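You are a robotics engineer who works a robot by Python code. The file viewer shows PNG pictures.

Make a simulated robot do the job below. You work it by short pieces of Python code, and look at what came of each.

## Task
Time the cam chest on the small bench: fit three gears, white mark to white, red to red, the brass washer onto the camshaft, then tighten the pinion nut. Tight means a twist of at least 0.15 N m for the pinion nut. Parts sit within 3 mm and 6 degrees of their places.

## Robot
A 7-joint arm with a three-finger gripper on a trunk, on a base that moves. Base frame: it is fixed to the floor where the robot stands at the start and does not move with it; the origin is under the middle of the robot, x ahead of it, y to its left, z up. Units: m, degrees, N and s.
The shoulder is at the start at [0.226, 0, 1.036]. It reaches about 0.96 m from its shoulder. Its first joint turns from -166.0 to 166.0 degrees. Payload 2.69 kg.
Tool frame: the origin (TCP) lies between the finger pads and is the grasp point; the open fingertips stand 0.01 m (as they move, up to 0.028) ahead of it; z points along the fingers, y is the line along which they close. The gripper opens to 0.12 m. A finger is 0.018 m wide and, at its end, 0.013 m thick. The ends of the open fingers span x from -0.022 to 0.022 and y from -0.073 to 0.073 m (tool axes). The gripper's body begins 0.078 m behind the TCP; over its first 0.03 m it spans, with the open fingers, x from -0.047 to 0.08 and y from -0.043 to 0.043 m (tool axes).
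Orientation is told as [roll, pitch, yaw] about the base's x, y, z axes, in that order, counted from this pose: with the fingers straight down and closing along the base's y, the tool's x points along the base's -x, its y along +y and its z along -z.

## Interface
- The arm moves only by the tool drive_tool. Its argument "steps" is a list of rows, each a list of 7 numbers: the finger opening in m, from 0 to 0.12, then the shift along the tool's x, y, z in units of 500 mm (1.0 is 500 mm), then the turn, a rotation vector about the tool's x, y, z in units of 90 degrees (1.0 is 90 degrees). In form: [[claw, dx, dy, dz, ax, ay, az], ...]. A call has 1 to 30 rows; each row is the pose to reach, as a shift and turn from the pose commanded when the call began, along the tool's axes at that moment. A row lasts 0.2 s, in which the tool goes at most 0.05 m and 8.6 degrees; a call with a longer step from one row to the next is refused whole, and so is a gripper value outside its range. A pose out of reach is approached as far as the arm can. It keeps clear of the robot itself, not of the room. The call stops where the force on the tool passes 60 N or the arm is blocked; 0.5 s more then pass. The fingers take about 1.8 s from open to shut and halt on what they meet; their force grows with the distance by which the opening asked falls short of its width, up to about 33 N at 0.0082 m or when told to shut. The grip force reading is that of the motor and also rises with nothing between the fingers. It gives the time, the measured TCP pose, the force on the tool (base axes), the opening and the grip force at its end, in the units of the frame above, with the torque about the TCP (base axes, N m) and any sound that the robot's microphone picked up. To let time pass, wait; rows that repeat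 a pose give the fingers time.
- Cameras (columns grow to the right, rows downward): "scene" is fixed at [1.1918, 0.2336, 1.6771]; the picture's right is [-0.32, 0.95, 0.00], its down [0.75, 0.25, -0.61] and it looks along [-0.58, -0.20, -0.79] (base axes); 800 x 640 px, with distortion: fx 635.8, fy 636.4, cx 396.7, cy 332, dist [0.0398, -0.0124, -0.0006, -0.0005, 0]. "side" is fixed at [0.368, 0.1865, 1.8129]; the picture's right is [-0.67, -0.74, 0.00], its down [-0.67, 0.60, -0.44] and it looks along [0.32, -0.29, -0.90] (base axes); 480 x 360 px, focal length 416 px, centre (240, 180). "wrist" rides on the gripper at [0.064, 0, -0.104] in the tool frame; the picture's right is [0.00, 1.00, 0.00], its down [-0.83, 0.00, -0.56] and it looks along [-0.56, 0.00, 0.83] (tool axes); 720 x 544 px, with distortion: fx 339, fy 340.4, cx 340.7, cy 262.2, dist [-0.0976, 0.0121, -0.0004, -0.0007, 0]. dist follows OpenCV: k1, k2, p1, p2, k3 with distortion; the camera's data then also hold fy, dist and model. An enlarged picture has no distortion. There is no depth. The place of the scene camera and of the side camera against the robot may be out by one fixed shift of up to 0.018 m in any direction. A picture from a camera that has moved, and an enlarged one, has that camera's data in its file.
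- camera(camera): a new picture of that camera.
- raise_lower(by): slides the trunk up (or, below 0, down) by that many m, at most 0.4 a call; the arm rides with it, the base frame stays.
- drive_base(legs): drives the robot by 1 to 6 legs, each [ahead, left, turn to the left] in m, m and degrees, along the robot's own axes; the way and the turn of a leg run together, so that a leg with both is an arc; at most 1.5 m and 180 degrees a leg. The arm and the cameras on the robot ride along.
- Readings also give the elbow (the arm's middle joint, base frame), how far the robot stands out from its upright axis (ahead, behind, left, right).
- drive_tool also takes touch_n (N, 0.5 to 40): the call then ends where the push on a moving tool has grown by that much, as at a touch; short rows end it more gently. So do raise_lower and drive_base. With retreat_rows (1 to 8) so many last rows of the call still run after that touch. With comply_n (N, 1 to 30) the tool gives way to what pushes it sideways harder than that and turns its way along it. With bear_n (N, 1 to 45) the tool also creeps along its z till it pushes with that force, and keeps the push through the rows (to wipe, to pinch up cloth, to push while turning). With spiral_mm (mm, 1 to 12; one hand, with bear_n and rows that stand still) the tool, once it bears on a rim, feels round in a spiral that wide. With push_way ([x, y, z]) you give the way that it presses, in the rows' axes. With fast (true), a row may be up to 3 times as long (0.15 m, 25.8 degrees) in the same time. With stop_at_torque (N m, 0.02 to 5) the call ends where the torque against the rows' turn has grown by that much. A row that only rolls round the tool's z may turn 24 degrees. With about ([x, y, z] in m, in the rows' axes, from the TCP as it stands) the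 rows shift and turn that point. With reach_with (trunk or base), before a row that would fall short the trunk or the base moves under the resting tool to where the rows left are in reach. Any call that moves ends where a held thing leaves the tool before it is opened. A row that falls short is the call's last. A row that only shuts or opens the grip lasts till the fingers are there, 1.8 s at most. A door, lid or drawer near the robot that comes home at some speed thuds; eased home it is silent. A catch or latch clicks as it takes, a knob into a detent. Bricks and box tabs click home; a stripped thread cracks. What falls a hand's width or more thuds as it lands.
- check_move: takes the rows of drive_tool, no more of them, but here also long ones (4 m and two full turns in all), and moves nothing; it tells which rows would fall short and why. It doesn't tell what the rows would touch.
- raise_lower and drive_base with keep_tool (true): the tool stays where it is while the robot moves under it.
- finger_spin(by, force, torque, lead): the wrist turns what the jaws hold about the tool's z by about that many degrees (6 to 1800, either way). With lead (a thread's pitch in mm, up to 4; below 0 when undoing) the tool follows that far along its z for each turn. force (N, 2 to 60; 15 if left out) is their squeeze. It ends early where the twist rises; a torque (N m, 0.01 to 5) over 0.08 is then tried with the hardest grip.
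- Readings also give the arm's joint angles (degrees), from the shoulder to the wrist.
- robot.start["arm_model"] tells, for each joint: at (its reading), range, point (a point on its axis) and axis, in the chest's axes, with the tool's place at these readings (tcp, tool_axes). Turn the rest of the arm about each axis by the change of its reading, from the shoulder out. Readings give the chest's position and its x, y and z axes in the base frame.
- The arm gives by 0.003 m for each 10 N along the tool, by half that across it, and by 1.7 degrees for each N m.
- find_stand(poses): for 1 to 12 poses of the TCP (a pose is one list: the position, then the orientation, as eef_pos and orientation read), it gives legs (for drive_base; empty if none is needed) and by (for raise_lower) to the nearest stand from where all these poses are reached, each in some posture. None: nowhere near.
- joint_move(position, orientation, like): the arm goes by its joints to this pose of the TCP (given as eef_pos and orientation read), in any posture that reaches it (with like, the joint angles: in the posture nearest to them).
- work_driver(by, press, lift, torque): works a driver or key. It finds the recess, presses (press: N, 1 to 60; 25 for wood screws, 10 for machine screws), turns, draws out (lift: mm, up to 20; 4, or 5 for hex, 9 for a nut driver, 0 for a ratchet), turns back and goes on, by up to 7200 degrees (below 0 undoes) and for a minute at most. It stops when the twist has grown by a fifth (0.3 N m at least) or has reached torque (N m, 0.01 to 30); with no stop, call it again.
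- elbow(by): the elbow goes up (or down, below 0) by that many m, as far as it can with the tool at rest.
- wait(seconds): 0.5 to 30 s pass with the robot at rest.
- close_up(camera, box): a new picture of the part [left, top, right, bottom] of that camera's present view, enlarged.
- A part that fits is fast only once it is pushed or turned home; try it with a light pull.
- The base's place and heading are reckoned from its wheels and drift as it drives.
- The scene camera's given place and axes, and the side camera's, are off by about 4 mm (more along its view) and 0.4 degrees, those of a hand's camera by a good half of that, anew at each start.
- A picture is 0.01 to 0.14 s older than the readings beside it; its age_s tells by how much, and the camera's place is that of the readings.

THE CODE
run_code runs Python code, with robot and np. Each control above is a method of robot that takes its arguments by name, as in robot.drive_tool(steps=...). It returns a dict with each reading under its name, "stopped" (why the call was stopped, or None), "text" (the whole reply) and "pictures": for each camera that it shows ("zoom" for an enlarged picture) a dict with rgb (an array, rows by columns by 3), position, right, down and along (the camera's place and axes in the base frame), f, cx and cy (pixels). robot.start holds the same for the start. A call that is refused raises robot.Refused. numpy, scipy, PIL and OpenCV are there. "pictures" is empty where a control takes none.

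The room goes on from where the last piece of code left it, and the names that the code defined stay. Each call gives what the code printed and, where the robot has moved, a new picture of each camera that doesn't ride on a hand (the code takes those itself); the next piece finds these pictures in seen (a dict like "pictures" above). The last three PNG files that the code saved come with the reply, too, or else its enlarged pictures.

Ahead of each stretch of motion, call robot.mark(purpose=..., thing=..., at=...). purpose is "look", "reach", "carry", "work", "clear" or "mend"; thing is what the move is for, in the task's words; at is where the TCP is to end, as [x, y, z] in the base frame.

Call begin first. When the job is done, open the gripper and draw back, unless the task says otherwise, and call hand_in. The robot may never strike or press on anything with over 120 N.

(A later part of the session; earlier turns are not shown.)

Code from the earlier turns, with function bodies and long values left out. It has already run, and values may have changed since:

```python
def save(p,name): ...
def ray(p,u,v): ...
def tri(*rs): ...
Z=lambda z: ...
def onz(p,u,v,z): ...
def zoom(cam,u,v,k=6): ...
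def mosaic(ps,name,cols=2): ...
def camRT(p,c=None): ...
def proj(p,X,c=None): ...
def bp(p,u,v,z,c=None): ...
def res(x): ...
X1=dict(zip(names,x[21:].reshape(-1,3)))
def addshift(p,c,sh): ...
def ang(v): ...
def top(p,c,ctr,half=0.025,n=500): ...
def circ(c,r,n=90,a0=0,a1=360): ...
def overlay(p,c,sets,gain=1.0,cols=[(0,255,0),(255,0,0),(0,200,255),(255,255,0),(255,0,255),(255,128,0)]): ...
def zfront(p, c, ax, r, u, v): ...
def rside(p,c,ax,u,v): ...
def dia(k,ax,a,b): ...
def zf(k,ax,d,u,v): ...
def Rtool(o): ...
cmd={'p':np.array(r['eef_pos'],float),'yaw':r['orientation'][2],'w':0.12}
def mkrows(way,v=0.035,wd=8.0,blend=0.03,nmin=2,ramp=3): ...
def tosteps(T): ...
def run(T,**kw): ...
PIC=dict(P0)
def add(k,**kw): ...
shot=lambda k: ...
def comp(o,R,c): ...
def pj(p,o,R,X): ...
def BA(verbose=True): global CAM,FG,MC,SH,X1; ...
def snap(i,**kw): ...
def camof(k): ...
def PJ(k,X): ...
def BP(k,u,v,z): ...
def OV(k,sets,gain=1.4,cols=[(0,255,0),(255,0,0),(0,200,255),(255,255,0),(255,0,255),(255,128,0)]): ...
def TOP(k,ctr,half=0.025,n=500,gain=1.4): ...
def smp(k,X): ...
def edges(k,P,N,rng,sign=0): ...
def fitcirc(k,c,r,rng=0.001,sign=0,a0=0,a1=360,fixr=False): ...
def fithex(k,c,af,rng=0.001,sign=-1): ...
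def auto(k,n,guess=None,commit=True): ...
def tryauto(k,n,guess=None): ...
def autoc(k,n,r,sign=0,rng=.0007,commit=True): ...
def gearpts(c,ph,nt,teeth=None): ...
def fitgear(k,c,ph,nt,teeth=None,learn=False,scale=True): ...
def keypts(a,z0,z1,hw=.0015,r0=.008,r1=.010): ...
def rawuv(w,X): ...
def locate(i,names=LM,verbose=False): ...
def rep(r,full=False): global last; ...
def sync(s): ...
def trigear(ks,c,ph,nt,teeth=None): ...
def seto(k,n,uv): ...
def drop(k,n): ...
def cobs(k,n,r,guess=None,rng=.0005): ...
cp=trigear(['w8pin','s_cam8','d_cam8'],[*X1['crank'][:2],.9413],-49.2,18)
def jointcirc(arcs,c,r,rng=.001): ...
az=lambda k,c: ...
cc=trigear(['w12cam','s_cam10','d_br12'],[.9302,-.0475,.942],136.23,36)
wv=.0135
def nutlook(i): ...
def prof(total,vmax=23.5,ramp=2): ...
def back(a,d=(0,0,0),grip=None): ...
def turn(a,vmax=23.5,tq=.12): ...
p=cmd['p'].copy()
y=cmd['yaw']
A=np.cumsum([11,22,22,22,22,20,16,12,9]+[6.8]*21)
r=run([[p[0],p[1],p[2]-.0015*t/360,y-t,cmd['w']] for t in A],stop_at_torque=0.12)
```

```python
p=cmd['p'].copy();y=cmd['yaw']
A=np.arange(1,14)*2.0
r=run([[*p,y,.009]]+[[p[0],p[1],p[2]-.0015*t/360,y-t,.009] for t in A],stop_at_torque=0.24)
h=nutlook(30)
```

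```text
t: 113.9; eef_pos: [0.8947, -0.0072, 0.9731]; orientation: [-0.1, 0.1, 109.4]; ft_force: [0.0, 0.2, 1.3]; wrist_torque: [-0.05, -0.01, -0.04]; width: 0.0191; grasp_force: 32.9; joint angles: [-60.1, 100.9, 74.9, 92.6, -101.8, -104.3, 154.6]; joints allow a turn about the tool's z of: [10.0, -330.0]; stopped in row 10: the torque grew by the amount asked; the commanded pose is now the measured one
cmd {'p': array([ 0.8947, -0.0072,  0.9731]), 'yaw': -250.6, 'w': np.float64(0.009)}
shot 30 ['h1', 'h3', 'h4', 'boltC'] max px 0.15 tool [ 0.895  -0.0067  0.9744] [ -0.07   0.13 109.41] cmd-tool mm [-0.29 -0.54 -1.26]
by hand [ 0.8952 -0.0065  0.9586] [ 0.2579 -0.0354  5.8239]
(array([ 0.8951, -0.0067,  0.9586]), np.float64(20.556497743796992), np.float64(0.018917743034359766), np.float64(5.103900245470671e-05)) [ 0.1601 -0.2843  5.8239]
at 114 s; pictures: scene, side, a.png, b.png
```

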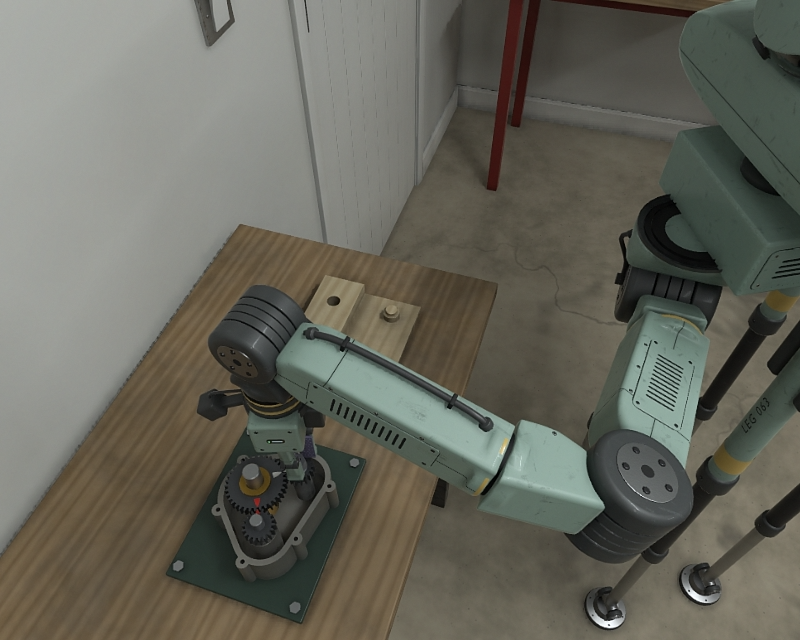

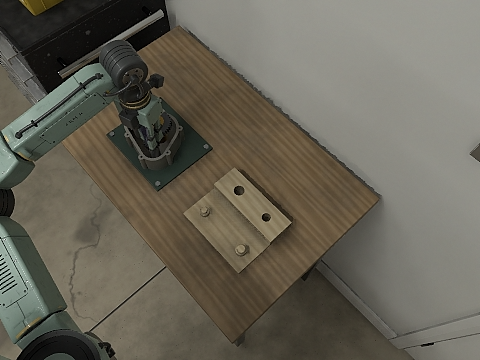

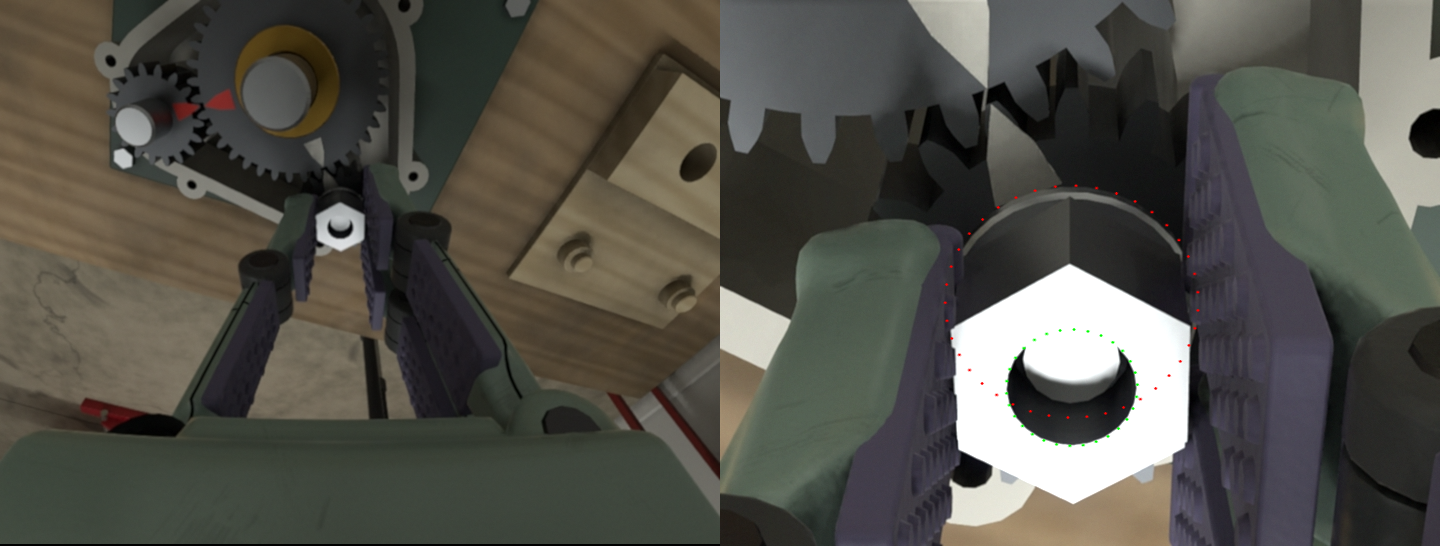

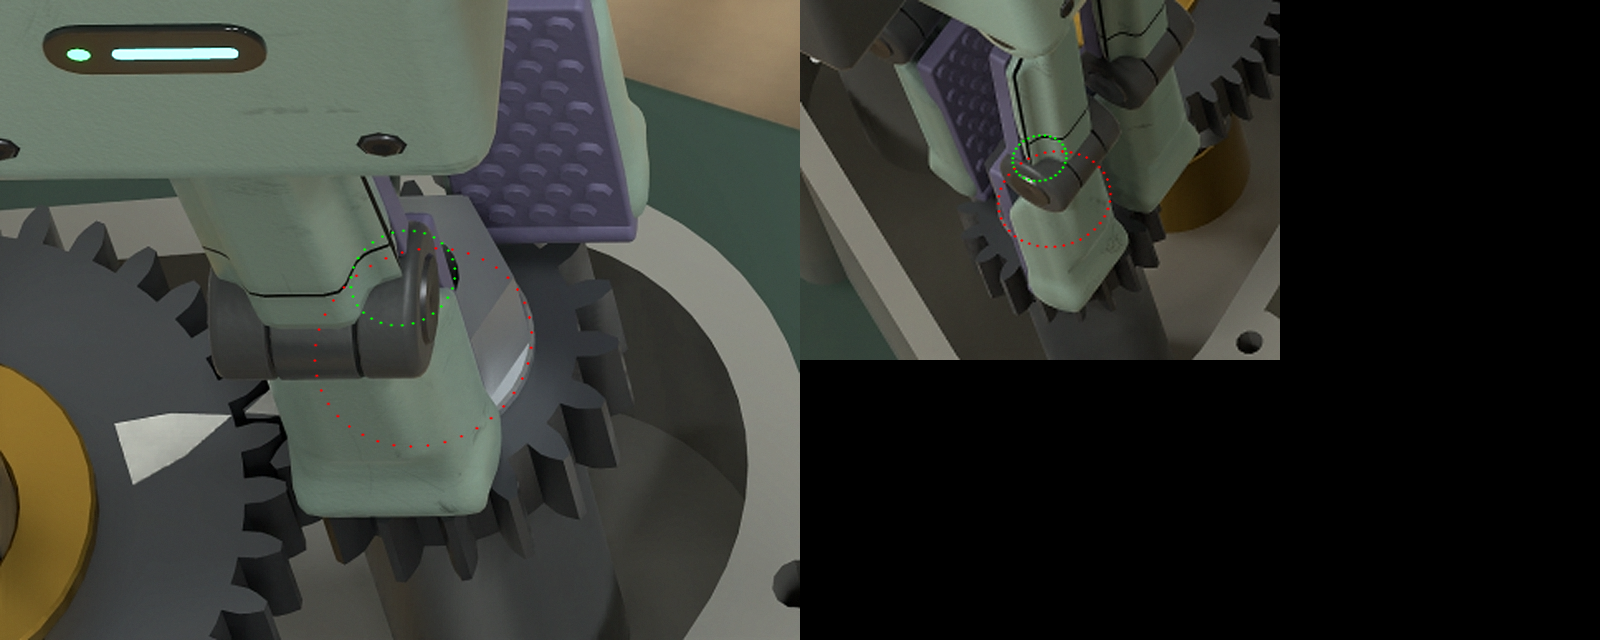

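```python
sync('30');p=cmd['p'].copy();y=cmd['yaw']
r=run([[*p,y-t,.009] for t in (1,2,3,3)],stop_at_torque=0.55)
h=nutlook(31)
```

```text
t: 115.6; eef_pos: [0.8947, -0.0071, 0.9731]; orientation: [-0.1, 0.2, 107.2]; ft_force: [-0.1, -1.1, 0.1]; wrist_torque: [0.05, 0.03, 0.31]; width: 0.0191; grasp_force: 33.2; joint angles: [-60.8, 103.6, 77.3, 92.7, -104.3, -101.5, 157.5]; joints allow a turn about the tool's z of: [10.0, -330.0]
cmd {'p': array([ 0.895 , -0.0067,  0.9744]), 'yaw': np.float64(-253.5928668317536), 'w': np.float64(0.009)}
shot 31 ['h1', 'h2', 'h3', 'h4', 'boltC'] max px 0.23 tool [ 0.8949 -0.0066  0.9744] [ -0.05   0.25 107.19] cmd-tool mm [ 0.05 -0.08  0.01]
by hand [ 0.8951 -0.0064  0.9586] [0.219  0.007  5.8159]
(array([ 0.895 , -0.0067,  0.9586]), np.float64(18.497493909360443), np.float64(0.018920677398062115), np.float64(3.1234589211494183e-05)) [ 0.1164 -0.2586  5.8159]
at 116 s; pictures: scene, side, a.png, b.png
```

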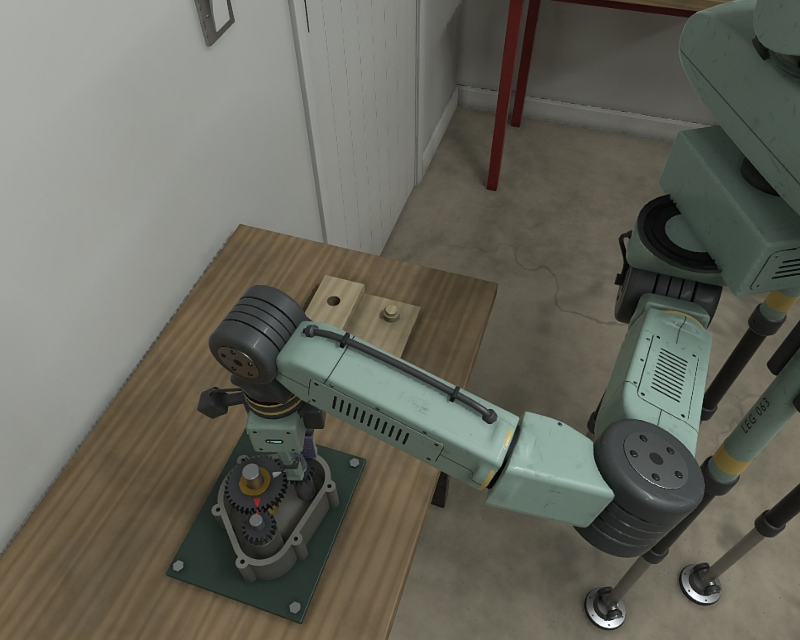

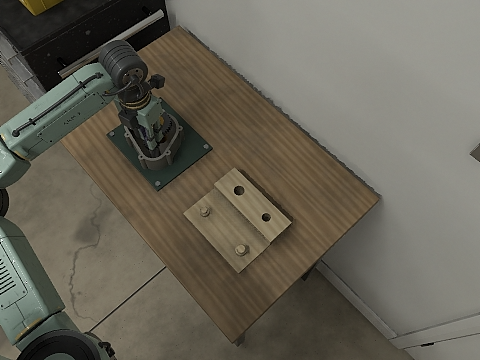

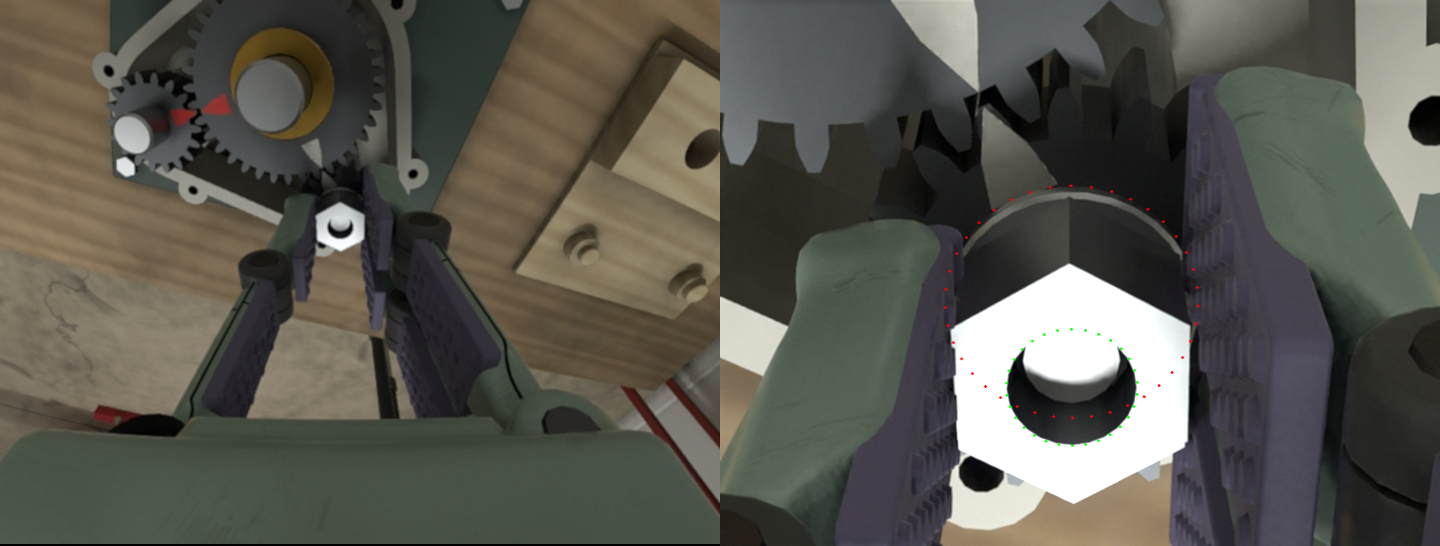

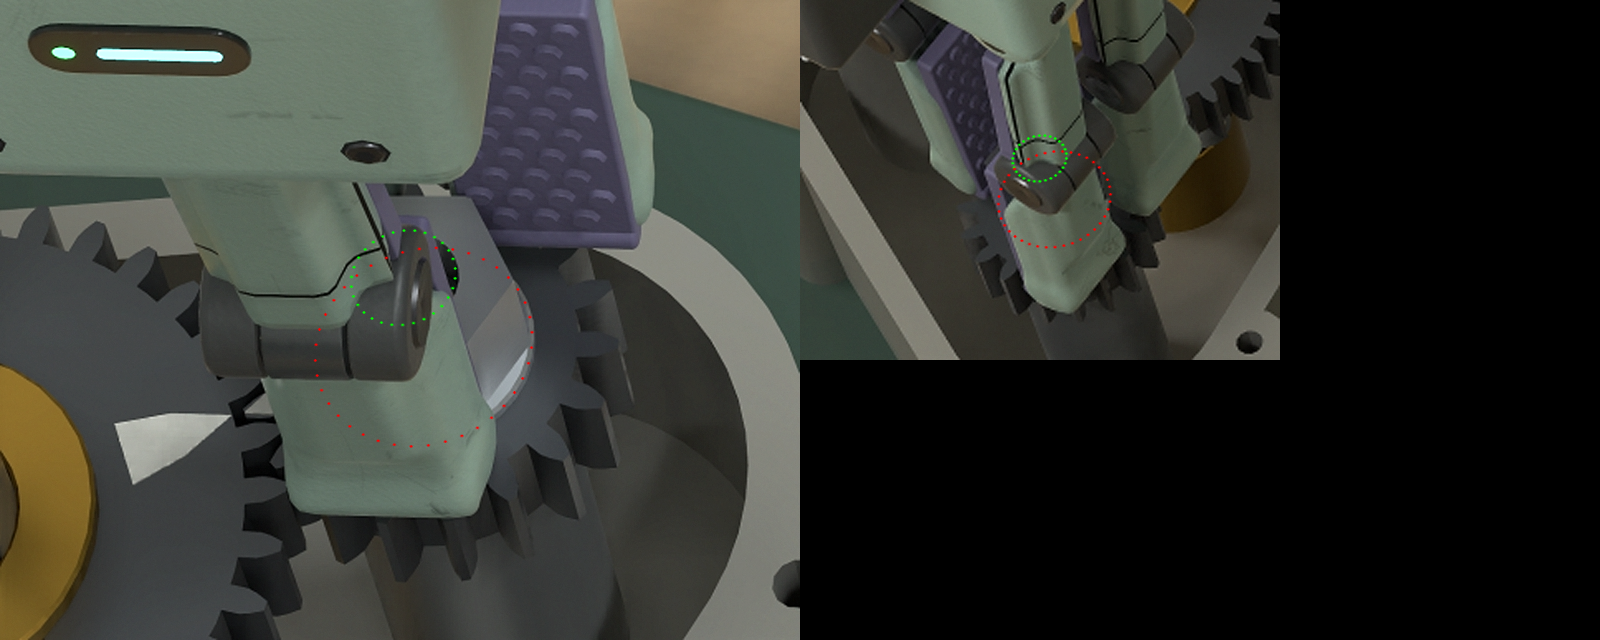

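```python
p=cmd['p'].copy();y=cmd['yaw']
robot.mark(purpose='clear',thing='pinion nut',at=[.875,.06,1.09])
T=np.vstack([[*p,y,.031],mkrows([(p[0],p[1],1.035,y,.034),(.875,.06,1.09,y+10,.06)],v=0.03,blend=0.025)])
r=run(T)
w=locate(32)
PIC['s_fin']=zoom('scene',270,497,5.5);PIC['d_fin']=zoom('side',152,134,5.5)
for nm,c,ph,nt in (('pinion',cp,-49.35,18),('cam',cc,136.2,36),('small',np.r_[X1['tube'][:2],.942],210.3,18)):
    print(nm);trigear(['s_fin','d_fin'],c,ph,nt)
print('washer',jointcirc([('s_fin',-50,140),('d_fin',60,250)],cc+[0,0,.003],.0187))
print('nut',jointcirc([('s_fin',0,360),('d_fin',0,360)],np.r_[X1['crank'][:2],.958],.0053))
print(X1['crank'],X1['bush'],X1['tube'])
save(w,'a.png');mosaic([OV('s_fin',[],1.2),OV('d_fin',[],1.2)],'b.png')
```

```text
t: 118.0; eef_pos: [0.873, 0.0623, 1.089]; orientation: [0.0, 0.5, 116.7]; ft_force: [-0.4, -0.6, -0.4]; wrist_torque: [-0.04, 0.0, 0.02]; width: 0.0598; grasp_force: 0.0; joint angles: [-69.6, 112.4, 65.8, 95.1, -115.8, -109.7, 147.8]; joints allow a turn about the tool's z of: [20.0, -40.0]
cmd {'p': array([0.875, 0.06 , 1.09 ]), 'yaw': np.float64(-243.5928668317536), 'w': np.float64(0.06)}
shot 32 ['h1', 'h2', 'h3', 'boltB', 'boltC'] max px 0.55 tool [0.8731 0.0631 1.0898] [ -0.01   0.46 116.65] cmd-tool mm [ 1.86 -3.07  0.23]
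pinion
s_fin gear [ 0.8947 -0.0064  0.942 ] -49.54 res mm 0.047 0.94
d_fin gear [ 0.8946 -0.0063  0.942 ] -49.56 res mm 0.094 0.79
tri [ 0.8947 -0.0064  0.9419] [0.03 0.03]
cam
s_fin gear [ 0.9302 -0.0475  0.942 ] 136.29 res mm 0.043 0.97
d_fin gear [ 0.93   -0.0475  0.942 ] 136.24 res mm 0.089 0.86
tri [ 0.9301 -0.0476  0.9418] [0.02 0.02]
small
s_fin gear [ 0.9773 -0.0198  0.942 ] 210.83 res mm 0.043 0.98
d_fin gear [ 0.9772 -0.0198  0.942 ] 210.66 res mm 0.118 0.64
tri [ 0.9773 -0.0198  0.9419] [0.01 0.01]
washer (array([ 0.9304, -0.0479,  0.9439]), np.float64(0.09265135624230911))
nut (array([ 0.8949, -0.0064,  0.9578]), np.float64(0.05441907735949944))
[ 0.8949 -0.0064  0.9527] [ 0.9303 -0.0473  0.8938] [ 0.9769 -0.0199  0.922 ]
at 118 s; pictures: scene, side, a.png, b.png
```

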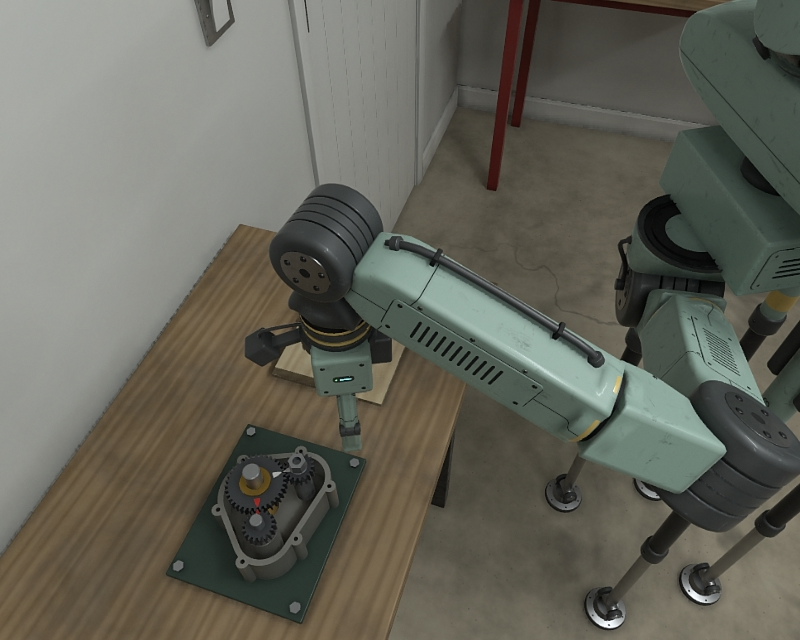

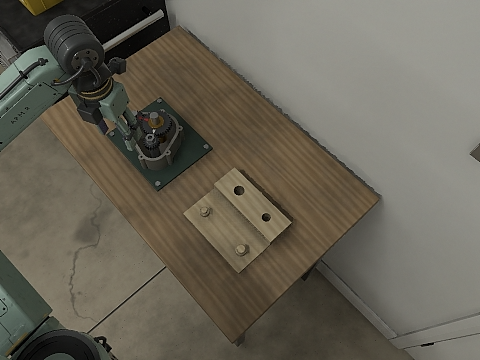

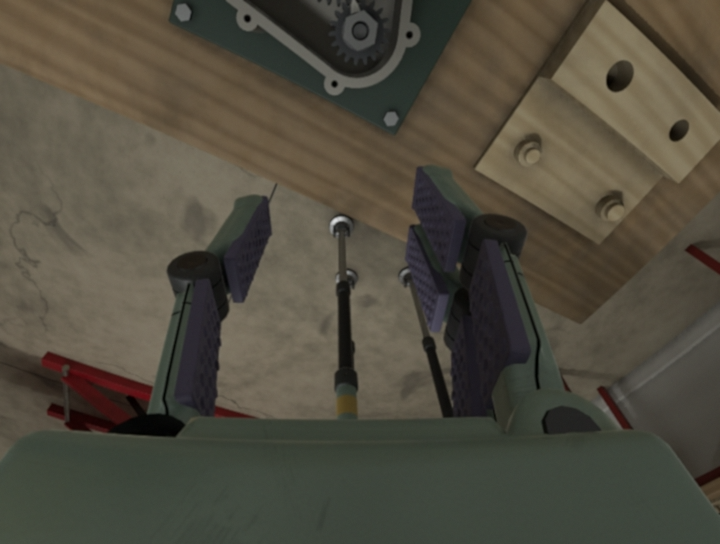

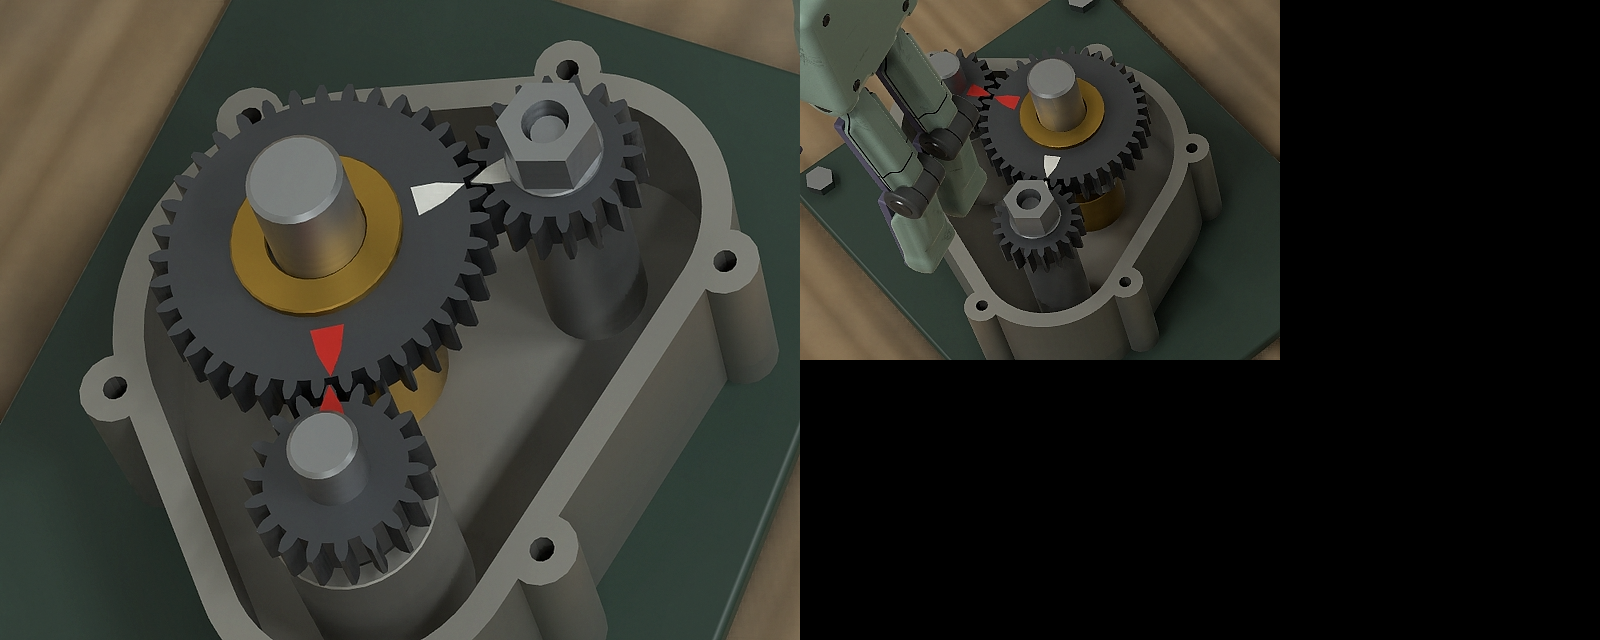

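Request:
hand_in()

```text
Handed in.
```

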